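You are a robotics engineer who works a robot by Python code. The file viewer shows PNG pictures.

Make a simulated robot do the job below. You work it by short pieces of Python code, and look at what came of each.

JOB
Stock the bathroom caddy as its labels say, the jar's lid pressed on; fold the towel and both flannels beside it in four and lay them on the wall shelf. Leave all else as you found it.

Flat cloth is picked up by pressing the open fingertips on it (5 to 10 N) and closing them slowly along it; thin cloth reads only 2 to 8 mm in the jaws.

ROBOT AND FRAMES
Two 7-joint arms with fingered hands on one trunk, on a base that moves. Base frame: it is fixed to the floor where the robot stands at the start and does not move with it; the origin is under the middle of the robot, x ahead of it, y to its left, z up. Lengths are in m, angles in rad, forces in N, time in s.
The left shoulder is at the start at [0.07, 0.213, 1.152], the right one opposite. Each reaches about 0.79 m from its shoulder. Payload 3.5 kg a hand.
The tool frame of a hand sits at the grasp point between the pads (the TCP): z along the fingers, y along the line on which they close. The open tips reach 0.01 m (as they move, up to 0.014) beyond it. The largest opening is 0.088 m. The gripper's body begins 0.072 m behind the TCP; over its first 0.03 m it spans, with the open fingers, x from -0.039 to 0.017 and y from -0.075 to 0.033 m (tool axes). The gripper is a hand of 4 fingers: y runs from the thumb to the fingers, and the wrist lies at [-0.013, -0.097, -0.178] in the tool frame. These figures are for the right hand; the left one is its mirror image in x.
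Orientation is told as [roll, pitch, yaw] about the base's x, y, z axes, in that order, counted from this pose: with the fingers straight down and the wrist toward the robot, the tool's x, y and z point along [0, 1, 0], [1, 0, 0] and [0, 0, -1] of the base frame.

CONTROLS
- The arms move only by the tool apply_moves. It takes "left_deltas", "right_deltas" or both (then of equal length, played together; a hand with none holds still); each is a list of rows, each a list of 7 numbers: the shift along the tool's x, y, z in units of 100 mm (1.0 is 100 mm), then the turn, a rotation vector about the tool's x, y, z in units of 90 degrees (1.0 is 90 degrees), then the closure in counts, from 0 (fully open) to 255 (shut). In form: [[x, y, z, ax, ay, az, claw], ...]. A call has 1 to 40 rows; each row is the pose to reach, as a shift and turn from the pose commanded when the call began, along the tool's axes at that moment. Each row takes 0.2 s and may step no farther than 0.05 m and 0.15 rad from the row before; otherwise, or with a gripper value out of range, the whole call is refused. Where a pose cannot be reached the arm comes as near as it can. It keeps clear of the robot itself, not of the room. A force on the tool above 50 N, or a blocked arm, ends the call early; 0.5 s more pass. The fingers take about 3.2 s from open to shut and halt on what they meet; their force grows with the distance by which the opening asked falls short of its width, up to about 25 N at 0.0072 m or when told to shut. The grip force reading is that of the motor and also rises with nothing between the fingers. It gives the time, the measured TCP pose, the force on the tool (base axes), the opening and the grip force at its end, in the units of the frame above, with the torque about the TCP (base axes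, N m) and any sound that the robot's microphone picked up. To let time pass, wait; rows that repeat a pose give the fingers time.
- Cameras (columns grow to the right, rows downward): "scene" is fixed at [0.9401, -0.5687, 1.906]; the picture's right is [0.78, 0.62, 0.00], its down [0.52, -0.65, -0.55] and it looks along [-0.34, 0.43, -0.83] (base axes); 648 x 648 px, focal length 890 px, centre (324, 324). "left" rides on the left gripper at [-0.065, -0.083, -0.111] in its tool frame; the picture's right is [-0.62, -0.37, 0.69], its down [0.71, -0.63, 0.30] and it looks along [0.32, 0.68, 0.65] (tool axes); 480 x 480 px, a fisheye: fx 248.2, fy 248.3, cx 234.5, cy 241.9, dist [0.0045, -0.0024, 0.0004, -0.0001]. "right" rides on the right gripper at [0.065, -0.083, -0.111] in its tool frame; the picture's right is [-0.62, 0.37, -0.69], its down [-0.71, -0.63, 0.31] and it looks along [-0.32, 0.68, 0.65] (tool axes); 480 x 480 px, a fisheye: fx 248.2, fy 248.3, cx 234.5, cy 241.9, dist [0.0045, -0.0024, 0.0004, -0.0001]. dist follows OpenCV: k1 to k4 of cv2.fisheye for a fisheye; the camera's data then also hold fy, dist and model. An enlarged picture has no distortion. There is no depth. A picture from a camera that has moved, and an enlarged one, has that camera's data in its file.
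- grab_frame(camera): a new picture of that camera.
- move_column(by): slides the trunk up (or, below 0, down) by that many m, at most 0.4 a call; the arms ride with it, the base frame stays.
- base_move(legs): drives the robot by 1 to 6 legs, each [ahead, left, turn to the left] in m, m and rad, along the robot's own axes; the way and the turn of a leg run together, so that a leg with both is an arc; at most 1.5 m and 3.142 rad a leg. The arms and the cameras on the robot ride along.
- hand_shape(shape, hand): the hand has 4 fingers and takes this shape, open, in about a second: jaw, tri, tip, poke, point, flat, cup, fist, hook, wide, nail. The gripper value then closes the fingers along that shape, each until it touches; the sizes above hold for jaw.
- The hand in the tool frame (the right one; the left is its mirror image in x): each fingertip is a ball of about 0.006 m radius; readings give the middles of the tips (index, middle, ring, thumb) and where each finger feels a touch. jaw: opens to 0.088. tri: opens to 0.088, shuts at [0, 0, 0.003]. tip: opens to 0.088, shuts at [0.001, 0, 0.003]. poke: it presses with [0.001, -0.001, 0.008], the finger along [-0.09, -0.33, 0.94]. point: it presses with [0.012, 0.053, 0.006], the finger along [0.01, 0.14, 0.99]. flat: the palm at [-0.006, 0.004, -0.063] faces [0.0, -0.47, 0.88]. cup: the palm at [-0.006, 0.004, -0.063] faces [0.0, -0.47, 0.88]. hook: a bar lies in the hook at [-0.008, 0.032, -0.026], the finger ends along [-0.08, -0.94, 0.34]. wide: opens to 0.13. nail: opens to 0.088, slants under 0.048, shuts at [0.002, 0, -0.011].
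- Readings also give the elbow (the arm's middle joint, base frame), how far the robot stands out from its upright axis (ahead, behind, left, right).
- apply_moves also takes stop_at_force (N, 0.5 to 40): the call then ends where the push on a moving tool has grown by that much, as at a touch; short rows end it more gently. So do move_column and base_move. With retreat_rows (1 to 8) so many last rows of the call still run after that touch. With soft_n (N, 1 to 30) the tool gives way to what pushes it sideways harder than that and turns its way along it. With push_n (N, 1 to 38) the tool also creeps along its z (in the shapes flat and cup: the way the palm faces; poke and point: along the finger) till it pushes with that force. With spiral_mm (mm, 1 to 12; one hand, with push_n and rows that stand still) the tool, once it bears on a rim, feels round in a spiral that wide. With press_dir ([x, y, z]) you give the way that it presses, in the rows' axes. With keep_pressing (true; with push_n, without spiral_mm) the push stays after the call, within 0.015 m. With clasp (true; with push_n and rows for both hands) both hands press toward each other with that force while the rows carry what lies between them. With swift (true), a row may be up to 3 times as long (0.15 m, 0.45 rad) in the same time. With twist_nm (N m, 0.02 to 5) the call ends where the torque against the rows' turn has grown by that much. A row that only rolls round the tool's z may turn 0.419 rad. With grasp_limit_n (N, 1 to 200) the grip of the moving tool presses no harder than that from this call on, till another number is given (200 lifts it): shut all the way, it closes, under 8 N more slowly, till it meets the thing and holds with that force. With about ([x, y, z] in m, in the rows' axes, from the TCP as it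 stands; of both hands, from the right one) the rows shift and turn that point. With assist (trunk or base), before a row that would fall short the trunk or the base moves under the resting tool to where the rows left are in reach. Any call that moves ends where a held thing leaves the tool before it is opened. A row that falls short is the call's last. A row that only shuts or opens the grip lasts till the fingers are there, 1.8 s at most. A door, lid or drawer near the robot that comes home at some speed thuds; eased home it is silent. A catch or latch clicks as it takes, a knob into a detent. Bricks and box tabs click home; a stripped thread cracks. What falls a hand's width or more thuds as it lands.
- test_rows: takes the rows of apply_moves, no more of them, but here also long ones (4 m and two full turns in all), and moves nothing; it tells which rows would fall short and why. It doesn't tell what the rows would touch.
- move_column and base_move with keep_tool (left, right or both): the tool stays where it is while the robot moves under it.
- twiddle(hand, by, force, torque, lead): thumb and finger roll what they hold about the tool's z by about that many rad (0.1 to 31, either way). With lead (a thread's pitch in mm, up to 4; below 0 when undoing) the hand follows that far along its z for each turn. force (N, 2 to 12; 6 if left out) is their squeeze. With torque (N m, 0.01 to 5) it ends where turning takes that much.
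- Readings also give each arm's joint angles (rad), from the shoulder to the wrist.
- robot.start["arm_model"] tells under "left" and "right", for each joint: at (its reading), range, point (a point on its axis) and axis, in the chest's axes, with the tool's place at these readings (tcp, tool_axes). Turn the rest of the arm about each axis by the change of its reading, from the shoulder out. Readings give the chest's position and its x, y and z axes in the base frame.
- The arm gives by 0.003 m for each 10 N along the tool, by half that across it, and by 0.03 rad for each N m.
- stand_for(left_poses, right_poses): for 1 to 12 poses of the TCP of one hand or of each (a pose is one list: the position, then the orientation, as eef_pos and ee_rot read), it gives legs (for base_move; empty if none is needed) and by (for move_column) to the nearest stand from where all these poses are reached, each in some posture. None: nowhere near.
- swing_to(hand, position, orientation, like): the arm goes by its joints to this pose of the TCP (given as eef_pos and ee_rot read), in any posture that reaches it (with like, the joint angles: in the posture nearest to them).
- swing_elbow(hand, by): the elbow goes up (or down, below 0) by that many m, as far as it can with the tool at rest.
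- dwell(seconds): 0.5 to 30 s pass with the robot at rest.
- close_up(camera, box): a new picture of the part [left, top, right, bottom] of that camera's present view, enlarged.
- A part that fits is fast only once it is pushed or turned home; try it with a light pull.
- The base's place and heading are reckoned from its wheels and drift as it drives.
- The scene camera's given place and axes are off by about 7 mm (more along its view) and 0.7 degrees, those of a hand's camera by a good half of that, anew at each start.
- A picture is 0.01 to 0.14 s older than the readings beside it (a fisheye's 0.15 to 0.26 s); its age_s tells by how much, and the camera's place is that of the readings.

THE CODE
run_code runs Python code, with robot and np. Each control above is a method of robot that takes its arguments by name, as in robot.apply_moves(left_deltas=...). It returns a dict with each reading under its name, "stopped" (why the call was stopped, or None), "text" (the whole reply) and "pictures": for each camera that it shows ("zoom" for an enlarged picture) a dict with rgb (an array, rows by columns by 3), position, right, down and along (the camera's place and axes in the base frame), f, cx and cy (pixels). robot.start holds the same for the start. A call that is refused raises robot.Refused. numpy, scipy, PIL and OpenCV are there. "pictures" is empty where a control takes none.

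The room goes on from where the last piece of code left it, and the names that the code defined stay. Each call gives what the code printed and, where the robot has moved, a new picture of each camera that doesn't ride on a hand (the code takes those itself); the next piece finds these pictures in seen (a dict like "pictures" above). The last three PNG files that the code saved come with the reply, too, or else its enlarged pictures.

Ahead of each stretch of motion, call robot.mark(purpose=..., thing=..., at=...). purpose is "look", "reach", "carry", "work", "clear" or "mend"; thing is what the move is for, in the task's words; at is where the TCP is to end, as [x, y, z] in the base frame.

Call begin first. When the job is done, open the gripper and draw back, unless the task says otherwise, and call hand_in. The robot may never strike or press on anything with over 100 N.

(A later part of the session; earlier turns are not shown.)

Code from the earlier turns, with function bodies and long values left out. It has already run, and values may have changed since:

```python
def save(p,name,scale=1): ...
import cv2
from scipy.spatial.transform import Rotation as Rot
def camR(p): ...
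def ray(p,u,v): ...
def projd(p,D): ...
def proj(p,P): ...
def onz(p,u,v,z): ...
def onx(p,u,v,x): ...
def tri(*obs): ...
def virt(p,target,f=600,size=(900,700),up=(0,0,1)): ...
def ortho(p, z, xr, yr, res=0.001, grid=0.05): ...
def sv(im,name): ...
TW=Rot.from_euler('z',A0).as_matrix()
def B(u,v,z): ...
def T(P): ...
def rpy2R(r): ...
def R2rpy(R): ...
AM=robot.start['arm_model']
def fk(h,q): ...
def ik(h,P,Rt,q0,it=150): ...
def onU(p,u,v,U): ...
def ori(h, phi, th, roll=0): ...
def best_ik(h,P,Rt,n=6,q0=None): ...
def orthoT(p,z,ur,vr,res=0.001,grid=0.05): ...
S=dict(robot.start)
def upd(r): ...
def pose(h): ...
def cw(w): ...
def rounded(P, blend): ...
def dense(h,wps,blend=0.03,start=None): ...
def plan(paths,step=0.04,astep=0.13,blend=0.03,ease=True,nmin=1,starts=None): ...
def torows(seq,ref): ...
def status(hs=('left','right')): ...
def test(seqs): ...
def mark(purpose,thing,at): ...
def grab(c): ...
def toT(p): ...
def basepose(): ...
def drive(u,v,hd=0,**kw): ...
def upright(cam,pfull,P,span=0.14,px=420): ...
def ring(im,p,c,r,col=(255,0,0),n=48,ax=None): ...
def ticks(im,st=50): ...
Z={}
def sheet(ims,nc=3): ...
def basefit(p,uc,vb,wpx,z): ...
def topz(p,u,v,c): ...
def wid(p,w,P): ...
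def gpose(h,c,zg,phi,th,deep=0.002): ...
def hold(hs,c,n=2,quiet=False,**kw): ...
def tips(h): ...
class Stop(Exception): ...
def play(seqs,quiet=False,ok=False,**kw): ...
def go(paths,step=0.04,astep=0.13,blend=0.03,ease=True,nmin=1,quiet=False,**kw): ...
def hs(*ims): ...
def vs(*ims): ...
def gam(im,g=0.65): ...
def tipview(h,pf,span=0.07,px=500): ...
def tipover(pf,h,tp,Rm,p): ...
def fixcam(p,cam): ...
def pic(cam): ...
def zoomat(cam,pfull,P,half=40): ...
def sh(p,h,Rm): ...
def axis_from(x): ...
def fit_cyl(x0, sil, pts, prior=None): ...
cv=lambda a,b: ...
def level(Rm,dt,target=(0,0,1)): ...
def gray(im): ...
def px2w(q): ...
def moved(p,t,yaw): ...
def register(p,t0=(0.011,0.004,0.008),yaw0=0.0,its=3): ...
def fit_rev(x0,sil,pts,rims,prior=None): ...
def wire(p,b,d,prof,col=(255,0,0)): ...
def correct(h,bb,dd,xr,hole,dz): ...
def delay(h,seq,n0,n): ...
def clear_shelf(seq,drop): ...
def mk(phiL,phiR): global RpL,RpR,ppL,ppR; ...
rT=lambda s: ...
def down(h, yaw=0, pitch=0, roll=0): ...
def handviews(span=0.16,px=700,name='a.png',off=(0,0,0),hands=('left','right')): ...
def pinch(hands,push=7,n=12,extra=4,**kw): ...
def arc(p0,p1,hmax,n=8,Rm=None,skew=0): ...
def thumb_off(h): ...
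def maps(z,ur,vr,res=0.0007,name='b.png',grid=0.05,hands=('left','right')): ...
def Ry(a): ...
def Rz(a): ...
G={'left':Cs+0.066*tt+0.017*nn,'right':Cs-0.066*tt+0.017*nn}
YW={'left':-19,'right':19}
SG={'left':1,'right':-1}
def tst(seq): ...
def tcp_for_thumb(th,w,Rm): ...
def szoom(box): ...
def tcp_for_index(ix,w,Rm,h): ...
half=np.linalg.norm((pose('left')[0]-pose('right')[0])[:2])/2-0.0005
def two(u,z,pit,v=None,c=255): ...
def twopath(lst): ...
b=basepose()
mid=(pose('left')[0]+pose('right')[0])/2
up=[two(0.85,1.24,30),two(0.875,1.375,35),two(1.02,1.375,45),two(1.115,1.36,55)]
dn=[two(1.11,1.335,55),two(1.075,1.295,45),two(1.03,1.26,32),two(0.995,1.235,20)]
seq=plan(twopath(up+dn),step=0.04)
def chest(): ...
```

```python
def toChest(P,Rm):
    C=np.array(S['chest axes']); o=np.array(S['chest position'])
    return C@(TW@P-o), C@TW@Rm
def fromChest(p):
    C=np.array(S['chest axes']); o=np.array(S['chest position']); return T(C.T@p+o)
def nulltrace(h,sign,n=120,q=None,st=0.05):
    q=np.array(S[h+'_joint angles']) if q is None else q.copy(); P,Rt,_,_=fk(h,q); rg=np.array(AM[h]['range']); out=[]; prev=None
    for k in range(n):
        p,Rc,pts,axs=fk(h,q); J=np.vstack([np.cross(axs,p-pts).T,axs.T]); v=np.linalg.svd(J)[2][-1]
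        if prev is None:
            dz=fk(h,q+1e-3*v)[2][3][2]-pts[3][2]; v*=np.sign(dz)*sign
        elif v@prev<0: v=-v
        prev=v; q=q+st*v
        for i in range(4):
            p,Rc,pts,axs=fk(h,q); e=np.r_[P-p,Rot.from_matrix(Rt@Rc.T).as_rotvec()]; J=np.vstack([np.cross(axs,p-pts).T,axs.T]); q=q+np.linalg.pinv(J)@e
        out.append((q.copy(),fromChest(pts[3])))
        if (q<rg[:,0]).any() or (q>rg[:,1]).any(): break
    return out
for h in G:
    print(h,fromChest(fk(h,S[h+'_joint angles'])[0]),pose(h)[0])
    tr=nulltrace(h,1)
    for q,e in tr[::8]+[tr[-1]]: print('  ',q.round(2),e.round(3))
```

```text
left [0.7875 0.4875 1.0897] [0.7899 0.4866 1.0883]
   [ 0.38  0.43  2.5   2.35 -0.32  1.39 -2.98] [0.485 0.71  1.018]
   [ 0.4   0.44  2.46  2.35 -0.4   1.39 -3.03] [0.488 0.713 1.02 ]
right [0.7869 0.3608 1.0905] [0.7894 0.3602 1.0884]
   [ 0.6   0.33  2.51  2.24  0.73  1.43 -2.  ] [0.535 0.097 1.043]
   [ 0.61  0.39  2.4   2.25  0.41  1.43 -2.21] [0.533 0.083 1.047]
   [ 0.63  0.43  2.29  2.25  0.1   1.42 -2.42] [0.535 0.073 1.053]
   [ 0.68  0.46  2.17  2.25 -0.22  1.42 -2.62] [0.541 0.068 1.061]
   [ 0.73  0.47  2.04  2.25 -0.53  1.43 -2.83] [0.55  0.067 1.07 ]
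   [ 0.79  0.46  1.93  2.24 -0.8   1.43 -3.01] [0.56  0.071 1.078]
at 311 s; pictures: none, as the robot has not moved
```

```python
import re
def short(seq):
    n=len(next(iter(seq.values()))); idx=list(range(n)) if n<=40 else list(np.linspace(0,n-1,40).round().astype(int))
    t=robot.test_rows(**{h+'_deltas':torows([s[i] for i in idx],pose(h)) for h,s in seq.items()})['text']
    if 'every row' in t: return 'OK'
    return ' || '.join(re.sub(r'row (\d+)(, \d+)*',r'row \1..',l.split('; short')[0]) for l in t.split('\n') if 'fall short' in l)+' /%d'%n
for p1,p2,p3 in [(50,60,60),(60,70,65),(70,80,70),(45,55,55)]:
    up=[two(0.83,1.14,p1),two(0.86,1.26,p2),two(0.875,1.375,p2),two(1.02,1.375,p3),two(1.115,1.36,p3)]
    print((p1,p2,p3),short(plan(twopath(up))))
    for pe in (20,30,40):
        dn=[two(1.11,1.335,p3),two(1.075,1.295,(2*p3+pe)/3),two(1.03,1.26,(p3+2*pe)/3),two(0.995,1.235,pe)]
        print('   ',pe,short(plan(twopath(up+dn))))
```

```text
(50, 60, 60) OK
    20 OK
    30 OK
    40 OK
(60, 70, 65) left hand would fall short: row 4.. (row 4..: joint 5, 7 at its end (1 is at the shoulder) /18
    20 left hand would fall short: row 4.. (row 4..: joint 5, 7 at its end (1 is at the shoulder) /25
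    30 left hand would fall short: row 4.. (row 4..: joint 5, 7 at its end (1 is at the shoulder) /23
    40 left hand would fall short: row 4.. (row 4..: joint 5, 7 at its end (1 is at the shoulder) /22
(70, 80, 70) left hand would fall short: row 2.. (row 2..: the arm can't take that pose from this posture /19
    20 left hand would fall short: row 2.. (row 2..: the arm can't take that pose from this posture /27
    30 left hand would fall short: row 2.. (row 2..: the arm can't take that pose from this posture /25
    40 left hand would fall short: row 2.. (row 2..: the arm can't take that pose from this posture /24
(45, 55, 55) OK
    20 OK
    30 OK
    40 OK
at 312 s; pictures: scene
```

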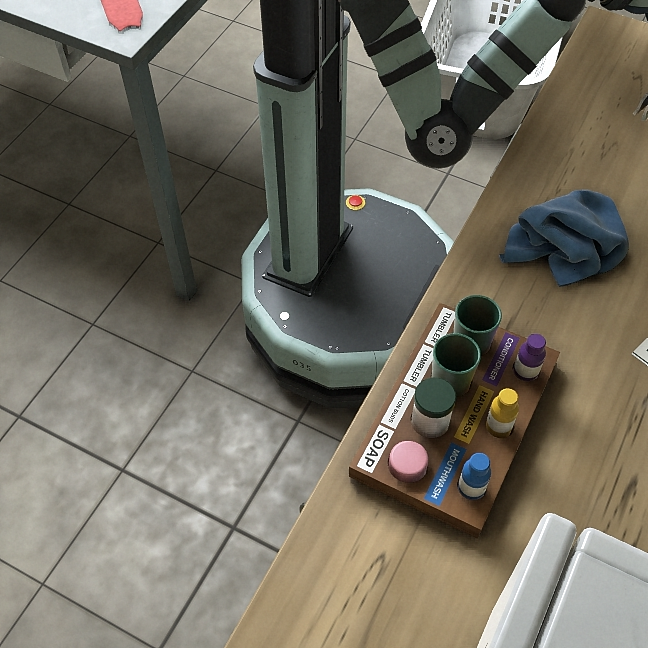

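```python
up=[two(0.83,1.14,45),two(0.86,1.26,55),two(0.875,1.39,55),two(1.02,1.39,55),two(1.115,1.372,55)]
seq=plan(twopath(up),step=0.035); s_=short(seq); print(s_)
if s_=='OK':
    play(seq)
    handviews(0.36,600,'a.png',off=(0.0,0,-0.07))
    sv(hs(gam(Z['left']['rgb']),gam(Z['right']['rgb'])),'b.png')
```

```text
right hand would fall short: row 18.. (row 18..: the arm is stretched /18
at 312 s; pictures: scene
```

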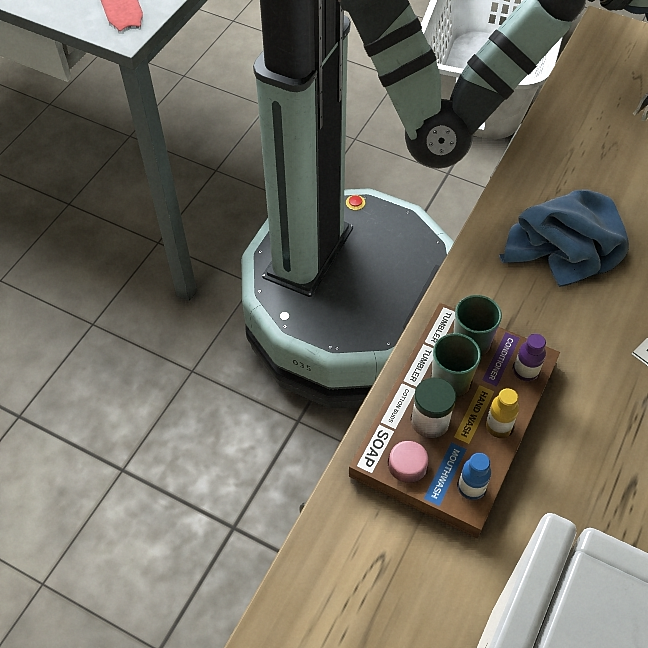

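```python
VS=0.398
up=[two(0.83,1.14,45),two(0.86,1.26,55),two(0.875,1.39,55,0.41),two(1.02,1.39,55,VS),two(1.118,1.372,58,VS)]
seq=plan(twopath(up),step=0.035); s_=short(seq); print(s_)
if s_=='OK':
    play(seq)
    handviews(0.36,600,'a.png',off=(0.0,0,-0.07))
    sv(hs(gam(Z['left']['rgb']),gam(Z['right']['rgb'])),'b.png')
```

```text
OK
left joints allow a turn about the tool's z of: [0.349, -0.698]|right joints allow a turn about the tool's z of: [0.524, 0.0]
left p [1.1154 0.4618 1.3737] z [ 0.85  0.02 -0.53] y [ 0.51 -0.31  0.8 ] w 0.0029 gf 25.6 F [2.4 1.2 1.1] q [ 1.75  0.13  1.82  0.62  0.2   0.35 -2.  ]
right p [1.1184 0.3364 1.375 ] z [ 0.85  0.02 -0.52] y [0.49 0.34 0.8 ] w 0.0118 gf 24.2 F [-0.3  0.3 -3.2] q [ 1.78  0.02  1.78  0.44  0.19  0.21 -1.97]
at 317 s; pictures: scene, a.png, b.png
```

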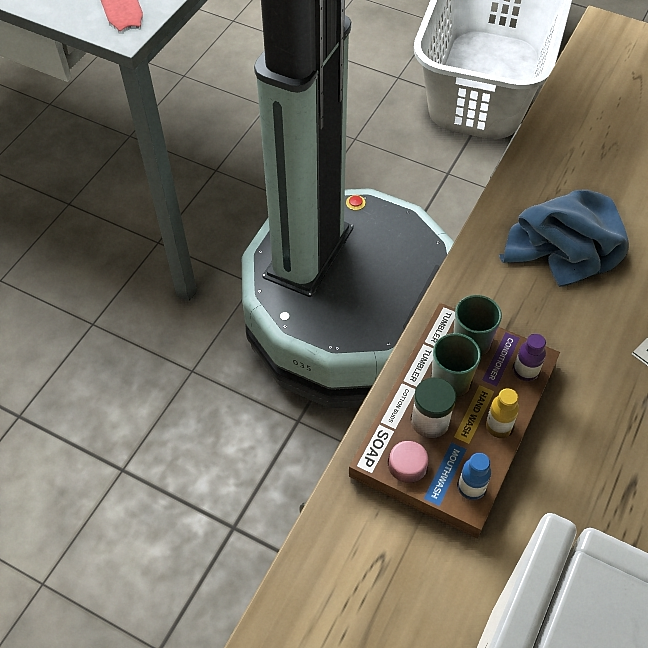

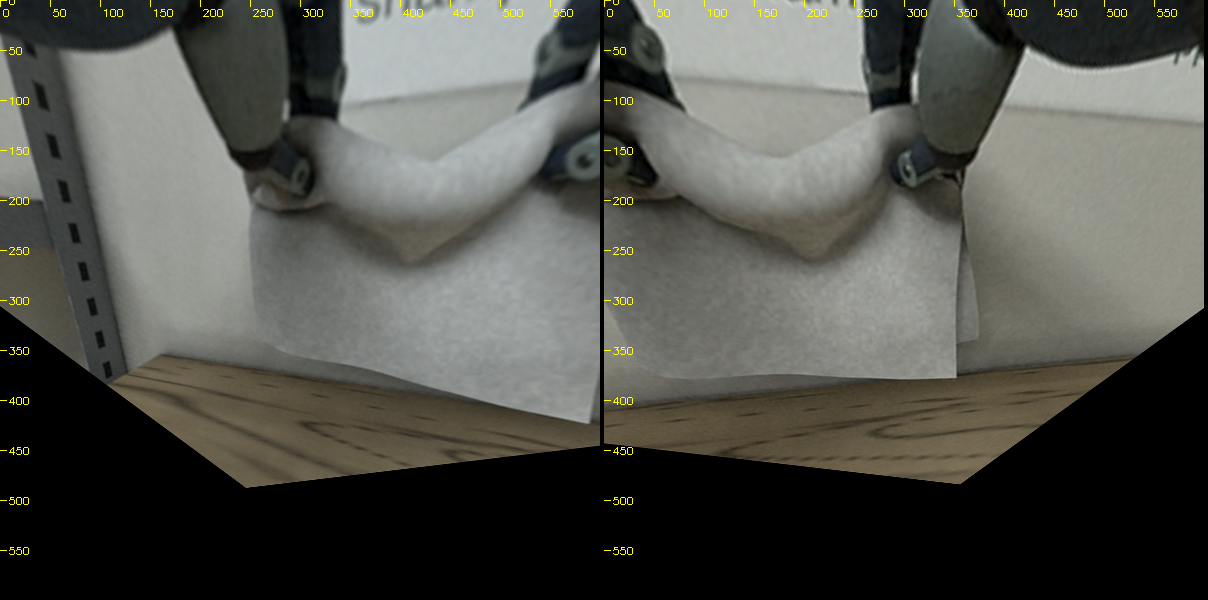

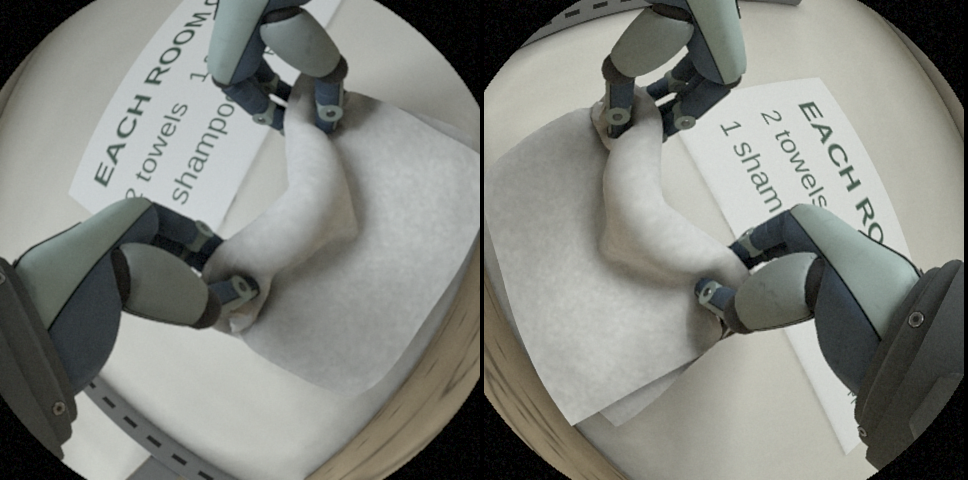

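```python
print('bottom corner',tri((Z['leftv'],589,423),(Z['rightv'],956-604,378)))
for px in ((160,355),(110,384)): print(onz(Z['leftv'],*px,1.211))
print(onz(Z['rightv'],1135-604,358,1.211), onz(Z['rightv'],10,407,1.211))
half+=0.0015
dn=[two(1.124,1.352,58,VS),two(1.116,1.332,55,VS),two(1.082,1.293,45,VS),two(1.035,1.258,32,VS),two(1.0,1.238,22,VS)]
seq=plan(twopath(dn),step=0.012); print(short(seq),len(seq['left']))
for h in G:
    q=seq[h][-1]; print(h,'camera',q[0]+q[1]@np.array([-0.065*SG[h],-0.083,-0.111]))
```

```text
bottom corner (array([1.1352, 0.2921, 1.2349]), [0.0007, 0.0007])
[1.1774 0.6371 1.211 ]
[1.1215 0.6392 1.211 ]
[1.1632 0.0771 1.211 ] [1.1851 0.5543 1.211 ]
OK 19
left camera [0.867  0.4248 1.3036]
right camera [0.8652 0.3642 1.3036]
at 317 s; pictures: scene
```

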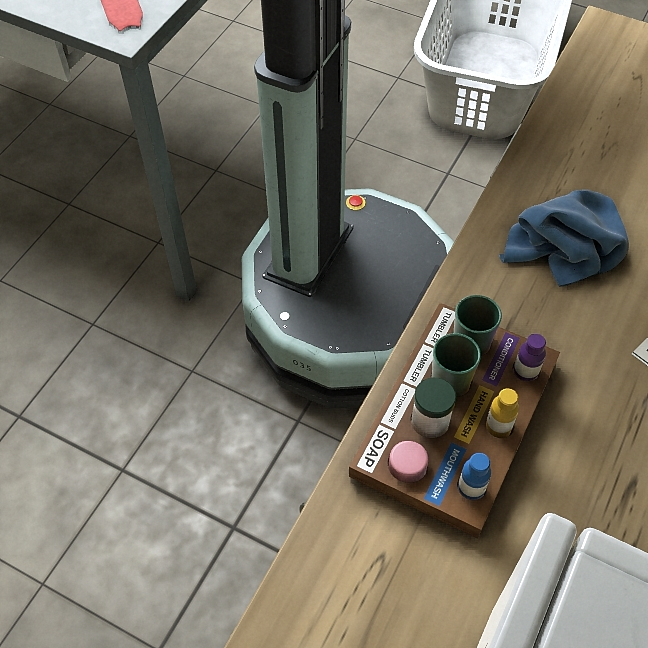

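```python
dn=[two(1.113,1.347,58,VS),two(1.088,1.325,55,VS),two(1.053,1.295,46,VS),two(1.022,1.262,38,VS),two(1.0,1.233,33,VS)]
seq=plan(twopath(dn),step=0.012,blend=0.012); s_=short(seq); print(s_,len(seq['left']))
print(np.array([[*(q[0]+q[1]@np.array([-0.065,-0.083,-0.111]))[[0,2]]] for q in seq['left']]).T)
mark('carry','towel',dn[-1]['right'][0])
if s_=='OK':
    play(seq,stop_at_force=12)
    for h in G: print(tips(h))
    handviews(0.3,600,'a.png',off=(0.02,0,0))
    maps(1.225,(0.9,1.2),(0.22,0.58),res=0.0006,name='b.png')
```

```text
OK 18
[[0.9688 0.9677 0.9639 0.9559 0.9469 0.938  0.9288 0.9198 0.9111 0.903
  0.8954 0.8881 0.881  0.8745 0.8682 0.8622 0.8587 0.8569]
 [1.3424 1.3311 1.3207 1.3152 1.3102 1.3057 1.3049 1.3032 1.3016 1.2995
  1.2965 1.2934 1.2905 1.2868 1.2815 1.2764 1.2734 1.2718]]
left joints allow a turn about the tool's z of: [1.047, -1.745]|right joints allow a turn about the tool's z of: [1.745, -1.047]
left p [1.0004 0.4609 1.2328] z [ 0.55  0.01 -0.84] y [ 0.8  -0.3   0.52] w 0.0026 gf 24.7 F [1.4 1.3 0.3] q [ 1.52  0.41  2.09  1.34  0.84  0.79 -1.61]
right p [0.9965 0.3324 1.2327] z [ 0.54  0.02 -0.84] y [0.78 0.35 0.51] w 0.0106 gf 25.0 F [ 0.  -0.5 -1.6] q [ 1.57  0.4   2.01  1.33  0.81  0.7  -1.59]
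[[1.0108 0.4527 1.2353]
 [1.0108 0.4672 1.2353]
 [1.0073 0.4821 1.2378]
 [0.996  0.4602 1.227 ]]
[[1.0095 0.338  1.2371]
 [1.0116 0.3297 1.2389]
 [1.0112 0.3129 1.2415]
 [0.9954 0.3325 1.2313]]
at 326 s; pictures: scene, a.png, b.png
```

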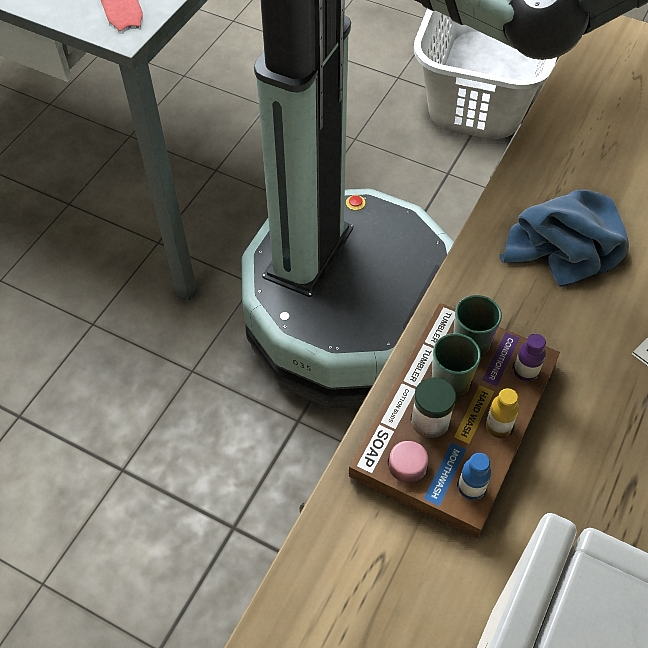

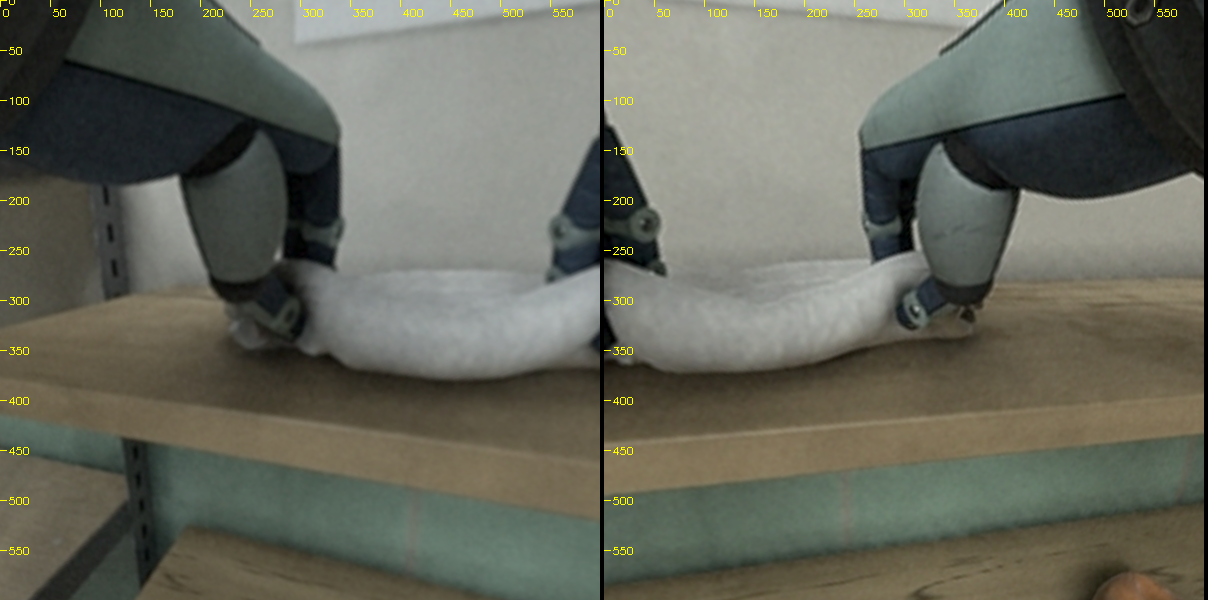

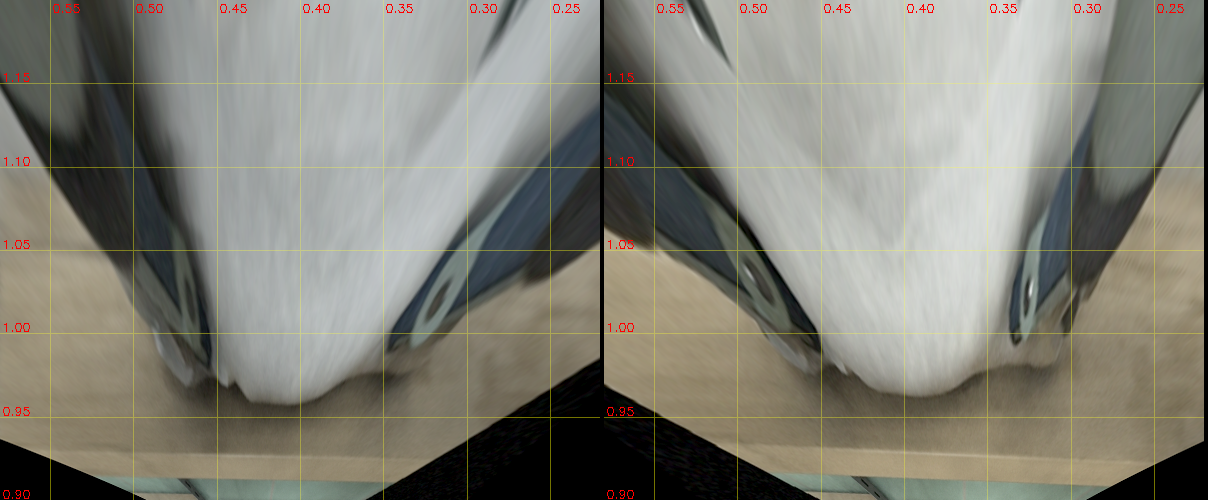

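```python
seq={}
for h in G:
    Rm=pose(h)[1]; th0=tips(h)[3]; w0=S[h+'_grip_width']; rows=[]
    for f in np.linspace(0,1,9)[1:]:
        w=w0+(0.055-w0)*f; th=th0+f*np.array([-0.056,SG[h]*0.014,0]); th[2]=th0[2]+(1.228-th0[2])*f
        base=tcp_for_thumb(th,w,Rm)+(1-f)*(pose(h)[0]-tcp_for_thumb(th0,w0,Rm))
        rows.append((base,Rm,cw(w)))
    p=rows[-1][0]
    rows+=plan({h:[(p+[-0.02,0,0.04],Rm,cw(0.055)),(p+[-0.02,0,0.11],Rm,cw(0.055))]},starts={h:rows[-1]},step=0.03)[h]
    seq[h]=rows
s_=short(seq); print(s_); mark('clear','towel',seq['right'][-1][0])
if s_=='OK':
    play(seq)
    handviews(0.5,600,'a.png',off=(0.1,0,-0.12))
    maps(1.228,(0.9,1.2),(0.22,0.58),res=0.0006,name='b.png')
```

```text
OK
left joints allow a turn about the tool's z of: [1.047, -1.047]|right joints allow a turn about the tool's z of: [1.222, -0.873]
left p [0.9464 0.4642 1.3574] z [ 0.54  0.02 -0.84] y [ 0.8  -0.3   0.51] w 0.0534 gf 0.0 F [1.7 0.8 0.3] q [ 1.88  0.39  2.07  1.33  1.25  0.66 -1.26]
right p [0.9451 0.3305 1.3583] z [ 0.54  0.02 -0.84] y [0.78 0.35 0.51] w 0.0554 gf 0.1 F [-0.3  0.1 -1.4] q [ 1.86  0.35  2.1   1.3   1.22  0.63 -1.33]
at 329 s; pictures: scene, a.png, b.png
```

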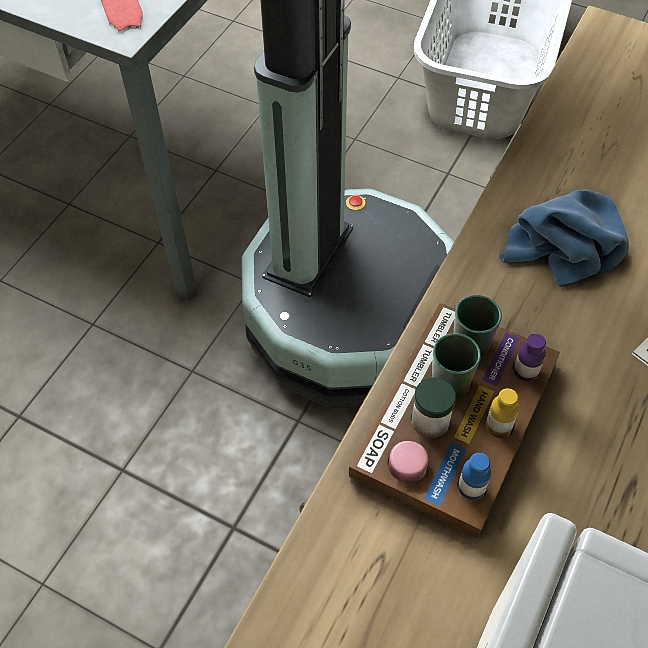

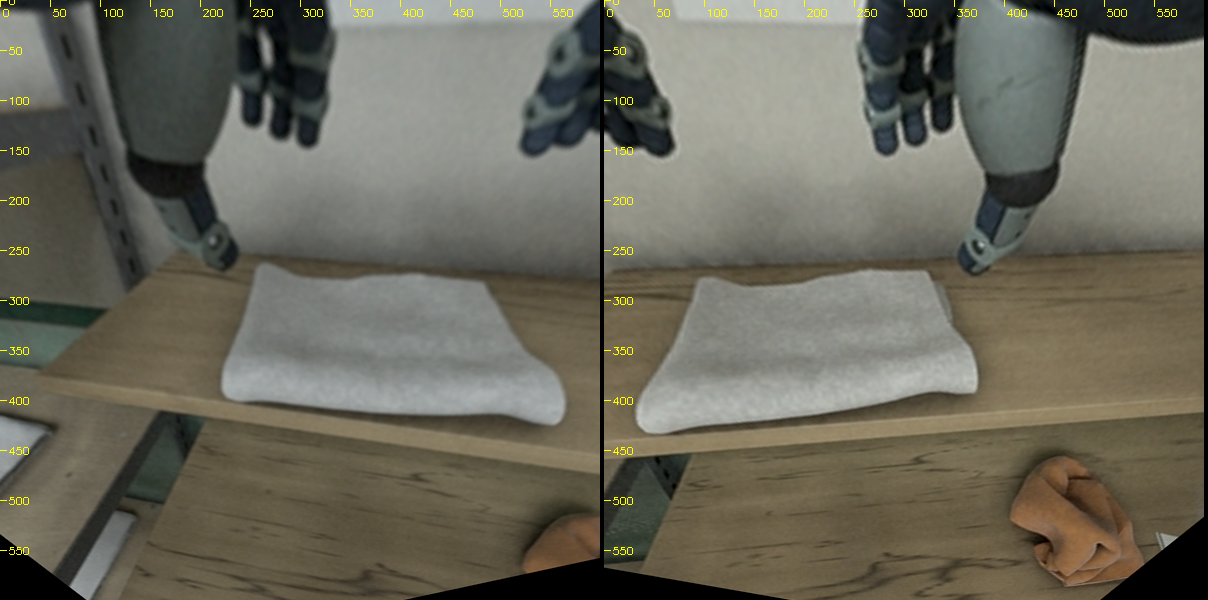

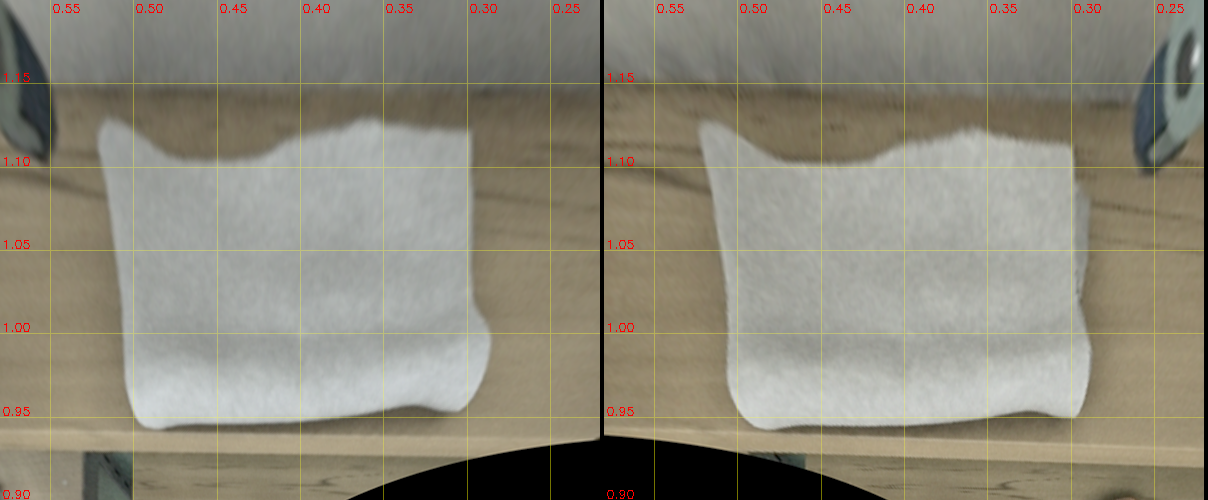

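```python
vl=zoomat('left',Z['left'],(1.04,0.40,1.225),95); vr=zoomat('right',Z['right'],(1.04,0.40,1.225),95)
VL=virt(vl,(1.04,0.40,1.225),f=900,size=(800,450)); VR=virt(vr,(1.04,0.40,1.225),f=900,size=(800,450))
sv(vs(ticks(gam(VL['rgb'],0.9)),ticks(gam(VR['rgb'],0.9))),'a.png')
maps(1.211,(0.9,1.22),(0.22,0.68),res=0.0007,name='b.png')
```

```text
at 329 s; pictures: a.png, b.png
```

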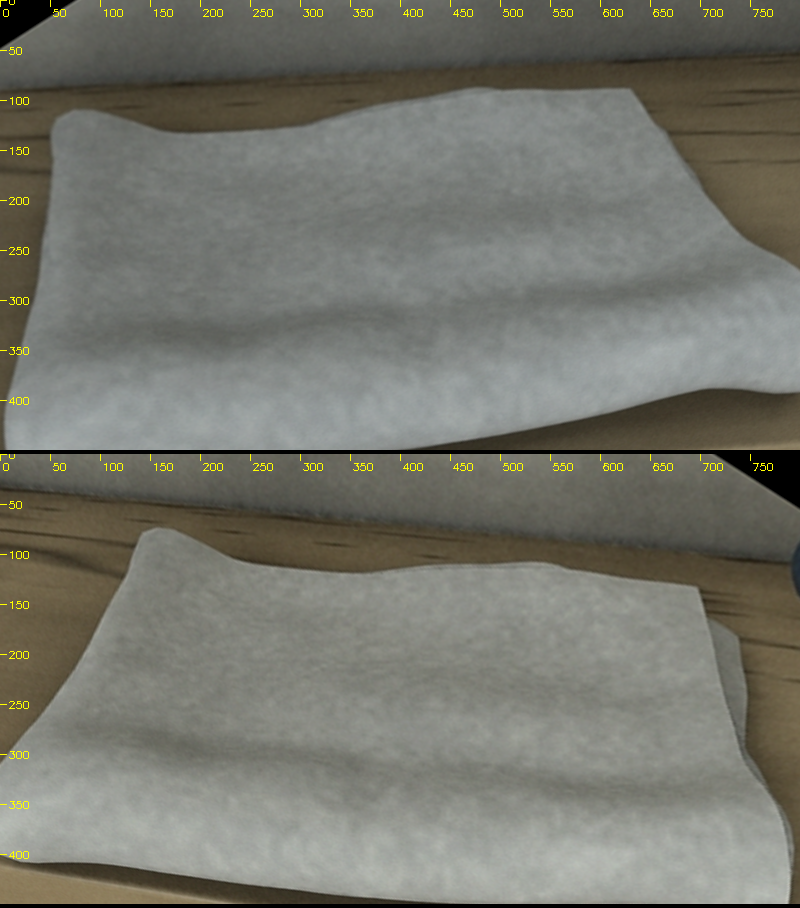

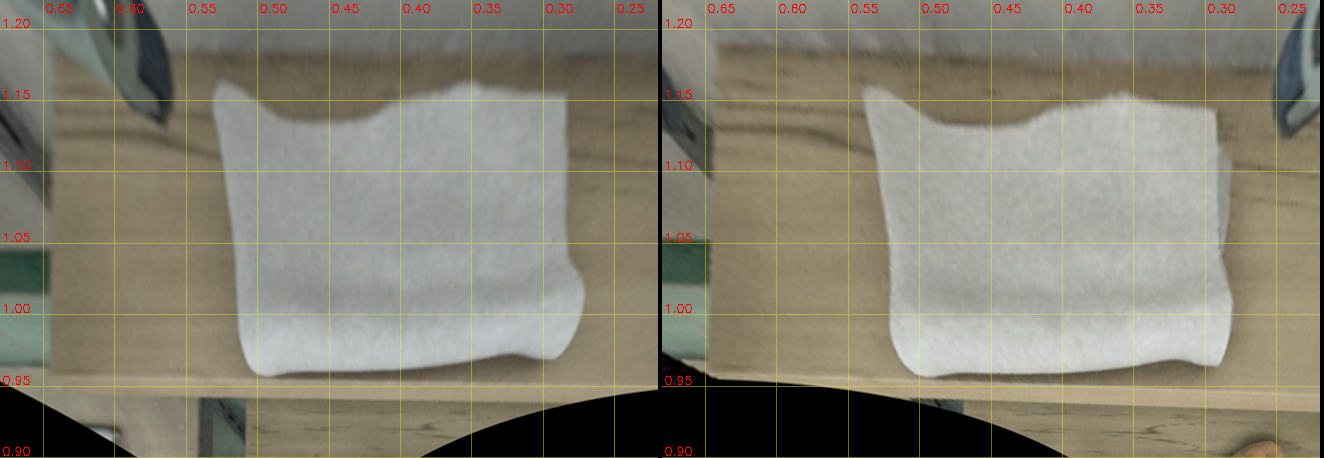

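```python
print('far right top',tri((VL,630,89),(VR,699,587-454)))
print('far left',tri((VL,72,110),(VR,158,528-454)))
print('far mid bump',tri((VL,478,88),(VR,540,562-454)))
print('lower layer corner on z',onz(VR,739,638-454,1.217),onz(VR,739,638-454,1.23))
print('shelf left front corner', tri((Z['leftv'],38,372),(Z['rightv'],0,455)) )
```

```text
far right top (array([1.1255, 0.2953, 1.2225]), [0.0014, 0.0014])
far left (array([1.1195, 0.5144, 1.2314]), [0.0002, 0.0002])
far mid bump (array([1.1304, 0.3576, 1.2247]), [0.0008, 0.0008])
lower layer corner on z [1.0965 0.2829 1.217 ] [1.0756 0.2884 1.23  ]
shelf left front corner (array([0.6722, 0.2234, 1.561 ]), [0.0069, 0.0069])
at 329 s; pictures: none, as the robot has not moved
```

```python
zb=szoom([490,165,640,315]); im=cv2.resize(gam(zb['rgb'],0.6),None,fx=1.5,fy=1.5,interpolation=cv2.INTER_CUBIC); sv(im,'a.png')
sv(gam(ortho(zb,0.897,(0.60,0.87),(-0.02,0.28),0.0004,0.05),0.6),'b.png')
pf=pic('right'); zo=zoomat('right',pf,(1.02,0.12,0.9),50); VO=virt(zo,(1.02,0.11,0.9),f=2000,size=(800,700)); sv(gam(VO['rgb'],0.7),'c.png')
```

```text
at 329 s; pictures: a.png, b.png, c.png
```

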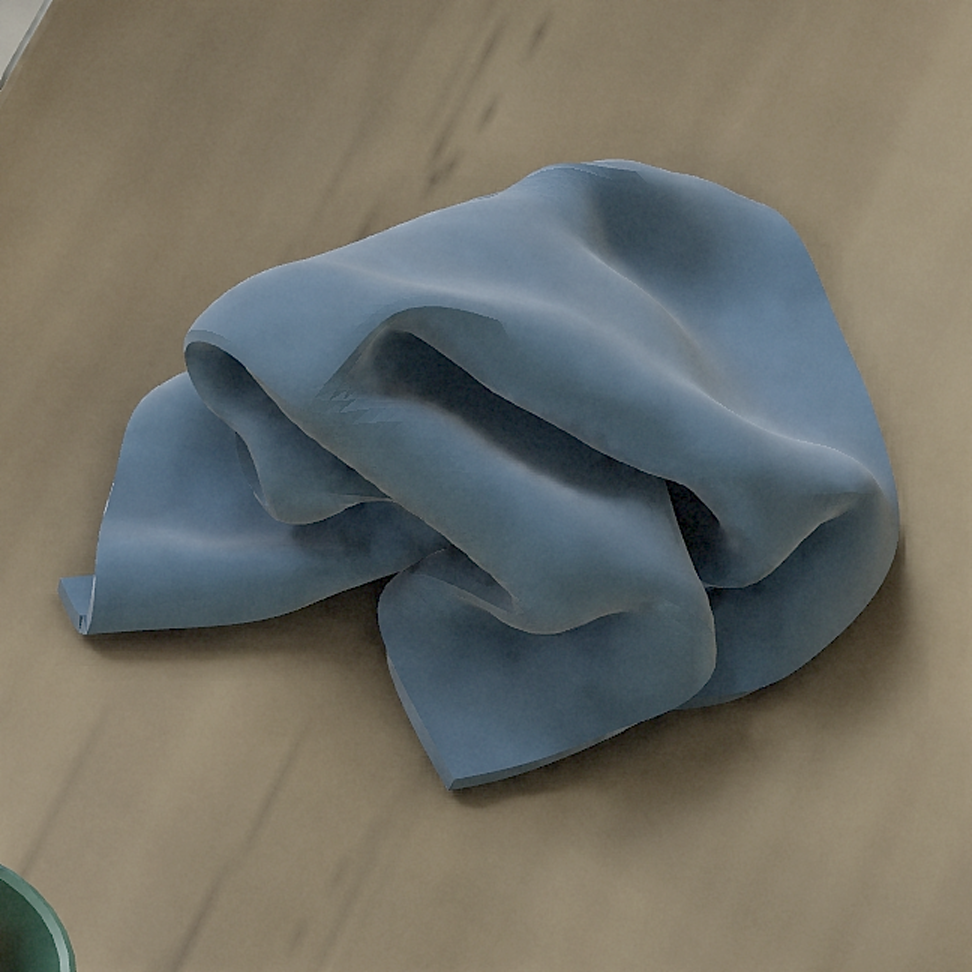

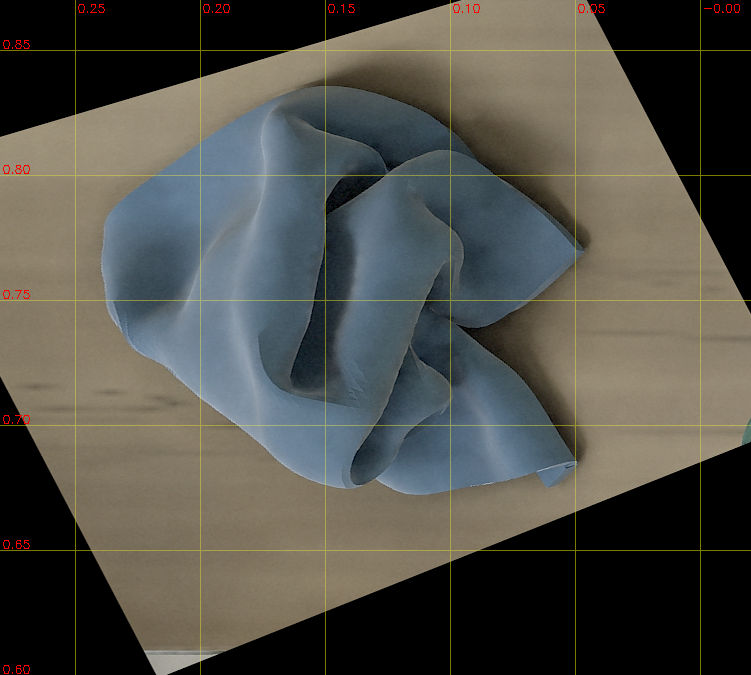

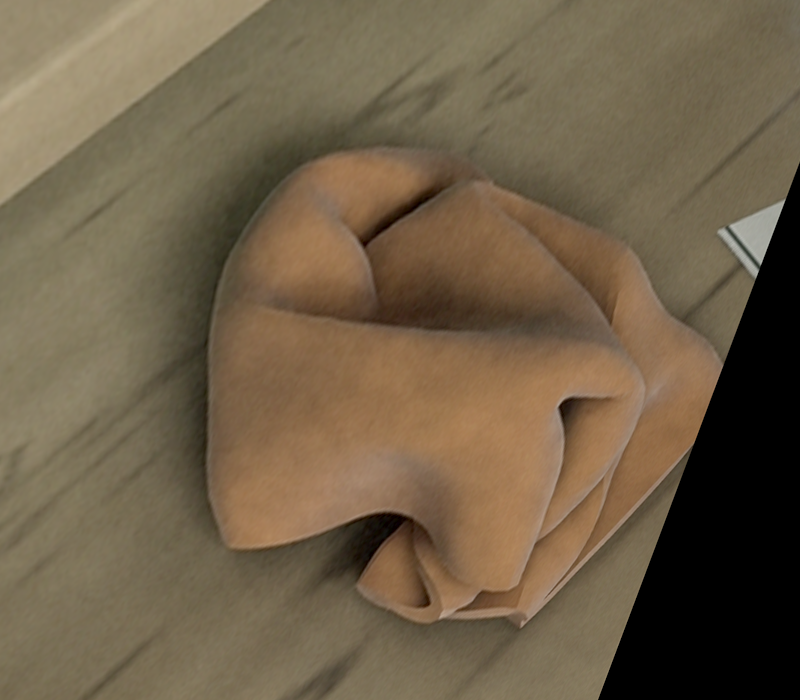

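```python
mark('reach','blue flannel',(0.775,0.075,0.90))
drive(0.27,0.22,-0.007); status()
RA=down('right',65); RLw=ori('left',80,55)
pl_,pr_=pose('left')[0],pose('right')[0]
paths={'right':[((0.86,0.11,1.28),down('right',35,25),cw(0.04)),((0.78,0.07,1.10),down('right',55,5),cw(0.04)),((0.772,0.068,0.975),RA,cw(0.036))],
       'left':[((0.86,0.36,1.30),down('left',-15,25),cw(0.05)),((0.76,0.42,1.10),RLw,cw(0.05))]}
seq=plan(paths); print(short(seq))
```

```text
base [ 0.2722  0.2187 -0.006 ] None
left p [0.9299 0.2915 1.3578] z [ 0.54  0.02 -0.84] y [ 0.8  -0.3   0.51] w 0.0534 gf 0.0 F [1.7 0.9 0.3] q [ 1.88  0.39  2.07  1.33  1.25  0.66 -1.26]
right p [0.9287 0.1579 1.3576] z [ 0.54  0.02 -0.84] y [0.78 0.35 0.51] w 0.0554 gf 0.0 F [-0.4 -0.3 -1.6] q [ 1.86  0.36  2.1   1.31  1.22  0.63 -1.33]
OK
at 332 s; pictures: scene
```

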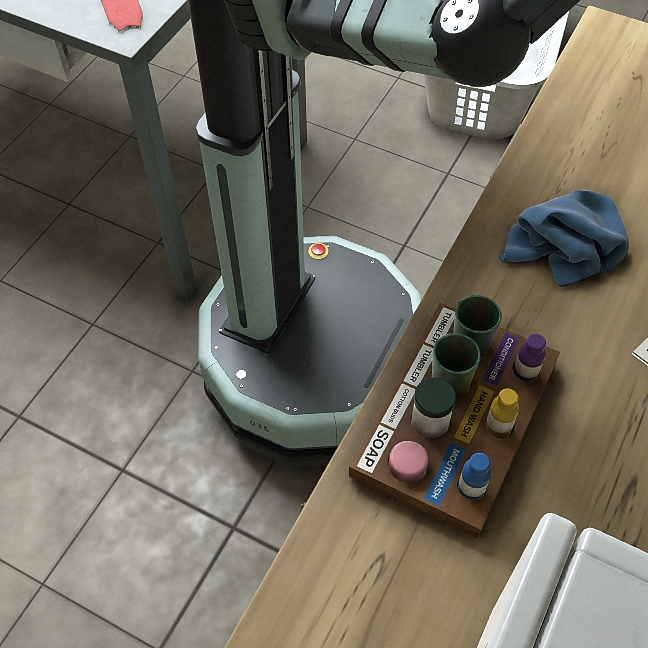

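```python
pl=pic('left'); pr=pic('right')
tg=(1.04,0.30,1.225)
z2=zoomat('right',pr,tg,60); V2=virt(z2,tg,f=1400,size=(700,500))
z1=zoomat('left',pl,tg,70); V1=virt(z1,tg,f=1200,size=(700,500))
sv(hs(ticks(gam(V1['rgb'],0.9)),ticks(gam(V2['rgb'],0.9))),'a.png')
sv(hs(gam(pl['rgb']),gam(pr['rgb'])),'b.png')
```

```text
at 332 s; pictures: a.png, b.png
```

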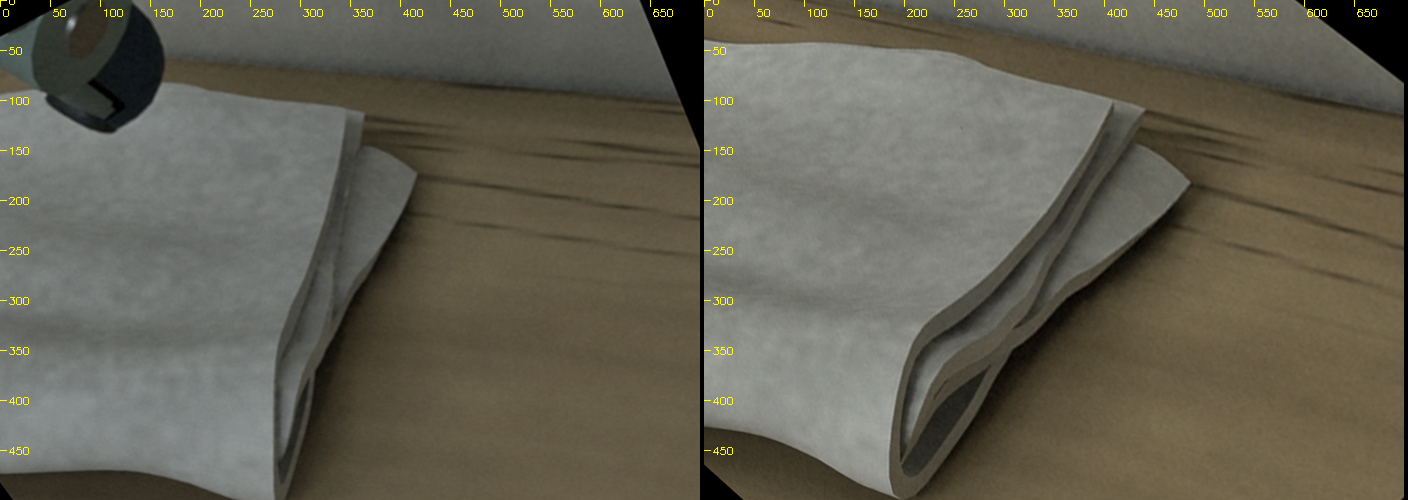

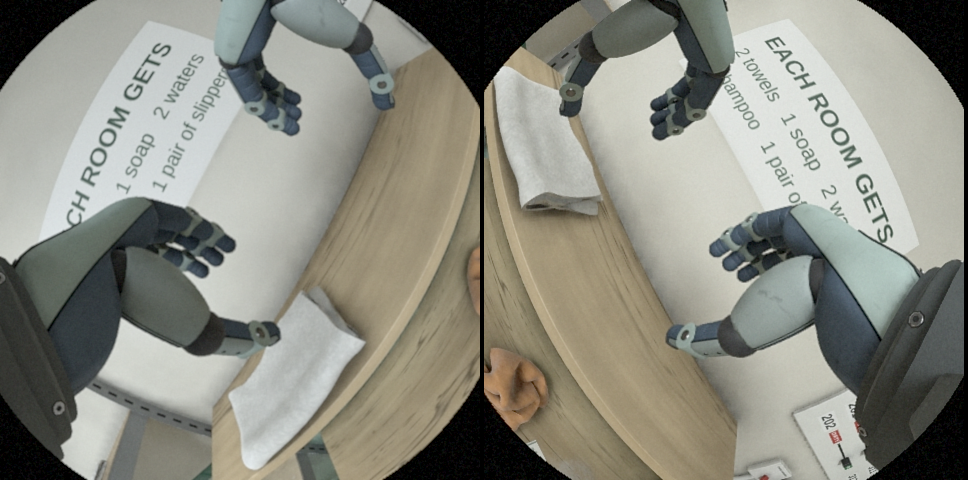

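```python
mark('reach','blue flannel',(0.775,0.07,0.90))
seq=plan(paths); s_=short(seq); print(s_)
if s_=='OK':
    play(seq)
    handviews(0.3,600,'a.png',off=(0,0.0,-0.075),hands=('right',))
    pl=pic('left'); sv(hs(gam(pl['rgb']),gam(Z['right']['rgb'])),'b.png')
    zb=szoom([470,150,648,328]); sv(gam(zb['rgb'],0.6),'c.png')
```

```text
OK
left joints allow a turn about the tool's z of: [3.84, -3.665]|right joints allow a turn about the tool's z of: [3.316, -0.873]
right p [0.7716 0.0694 0.9748] z [ 0. -0. -1.] y [ 0.42  0.91 -0.  ] w 0.0371 gf 0.0 F [ 0.3 -0.3  0.4] q [ 1.27  0.86  1.82  1.7   1.01 -0.03 -1.95]
left p [0.7609 0.4222 1.0991] z [ 0.1  -0.56 -0.82] y [0.98 0.18 0.  ] w 0.0496 gf 0.1 F [ 2.7 -1.2  2.1] q [ 1.53  1.31  1.73  2.2   0.87  0.28 -0.38]
at 335 s; pictures: scene, a.png, b.png, c.png
```

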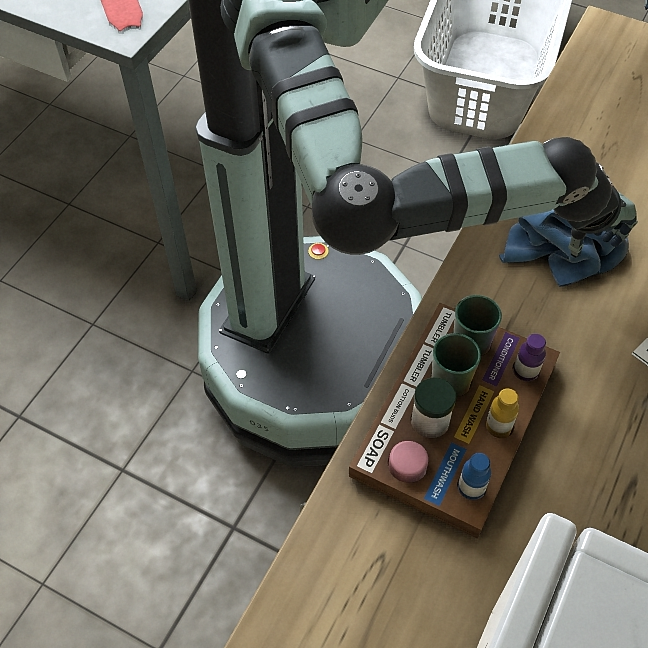

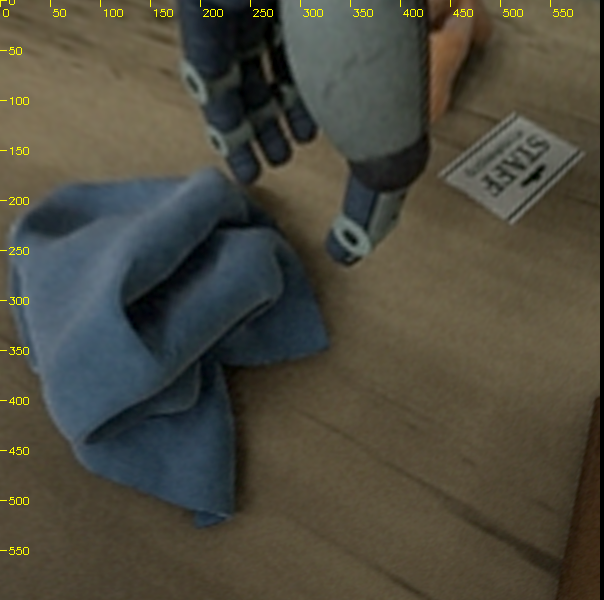

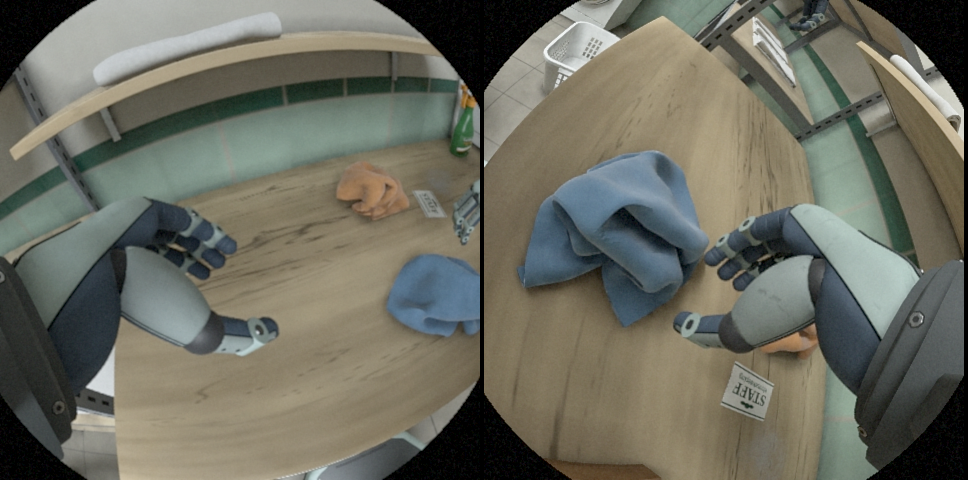

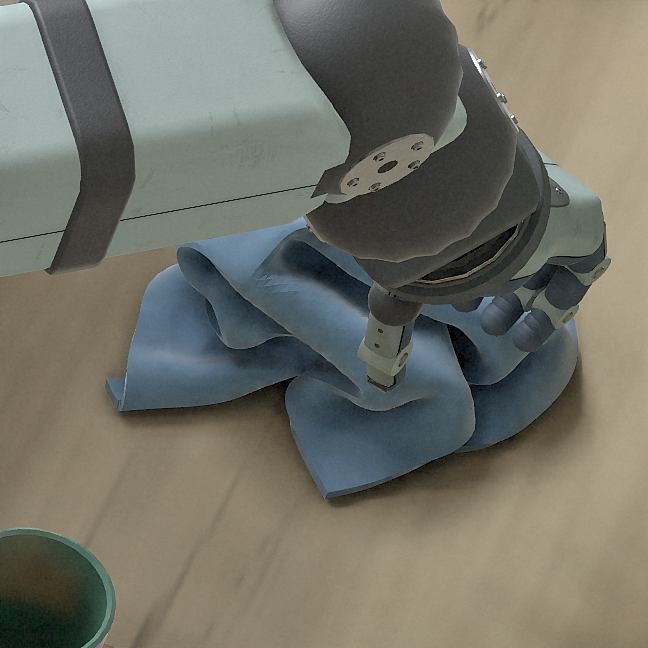

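```python
print(tips('right')); print(proj(zb,tips('right')))
for P,(u,v) in ((tips('right')[3],(383,378)),(tips('right')[2],(529,337)),(tips('right')[1],(498,320))):
    print(P,onz(zb,u,v,P[2])-P)
pr=pic('right'); tg=(0.745,0.10,0.90); z2=zoomat('right',pr,tg,100); VB=virt(z2,tg,f=900,size=(900,700)); sv(ticks(gam(VB['rgb'],0.65)),'a.png')
sv(hs(gam(ortho(z2,0.896,(0.65,0.85),(0.02,0.2),0.0003,0.02),0.6),gam(ortho(zb,0.896,(0.65,0.85),(0.02,0.2),0.0003,0.02),0.6)),'b.png')
```

```text
[[0.7769 0.0928 0.9716]
 [0.7896 0.0873 0.9719]
 [0.8035 0.0826 0.9745]
 [0.7605 0.0471 0.9728]]
[[429.1428 295.5255]
 [457.9784 317.9749]
 [492.3344 335.9708]
 [346.3563 363.8439]]
[0.7605 0.0471 0.9728] [ 0.0139 -0.      0.    ]
[0.8035 0.0826 0.9745] [0.012  0.0058 0.    ]
[0.7896 0.0873 0.9719] [0.0133 0.0059 0.    ]
at 335 s; pictures: a.png, b.png
```

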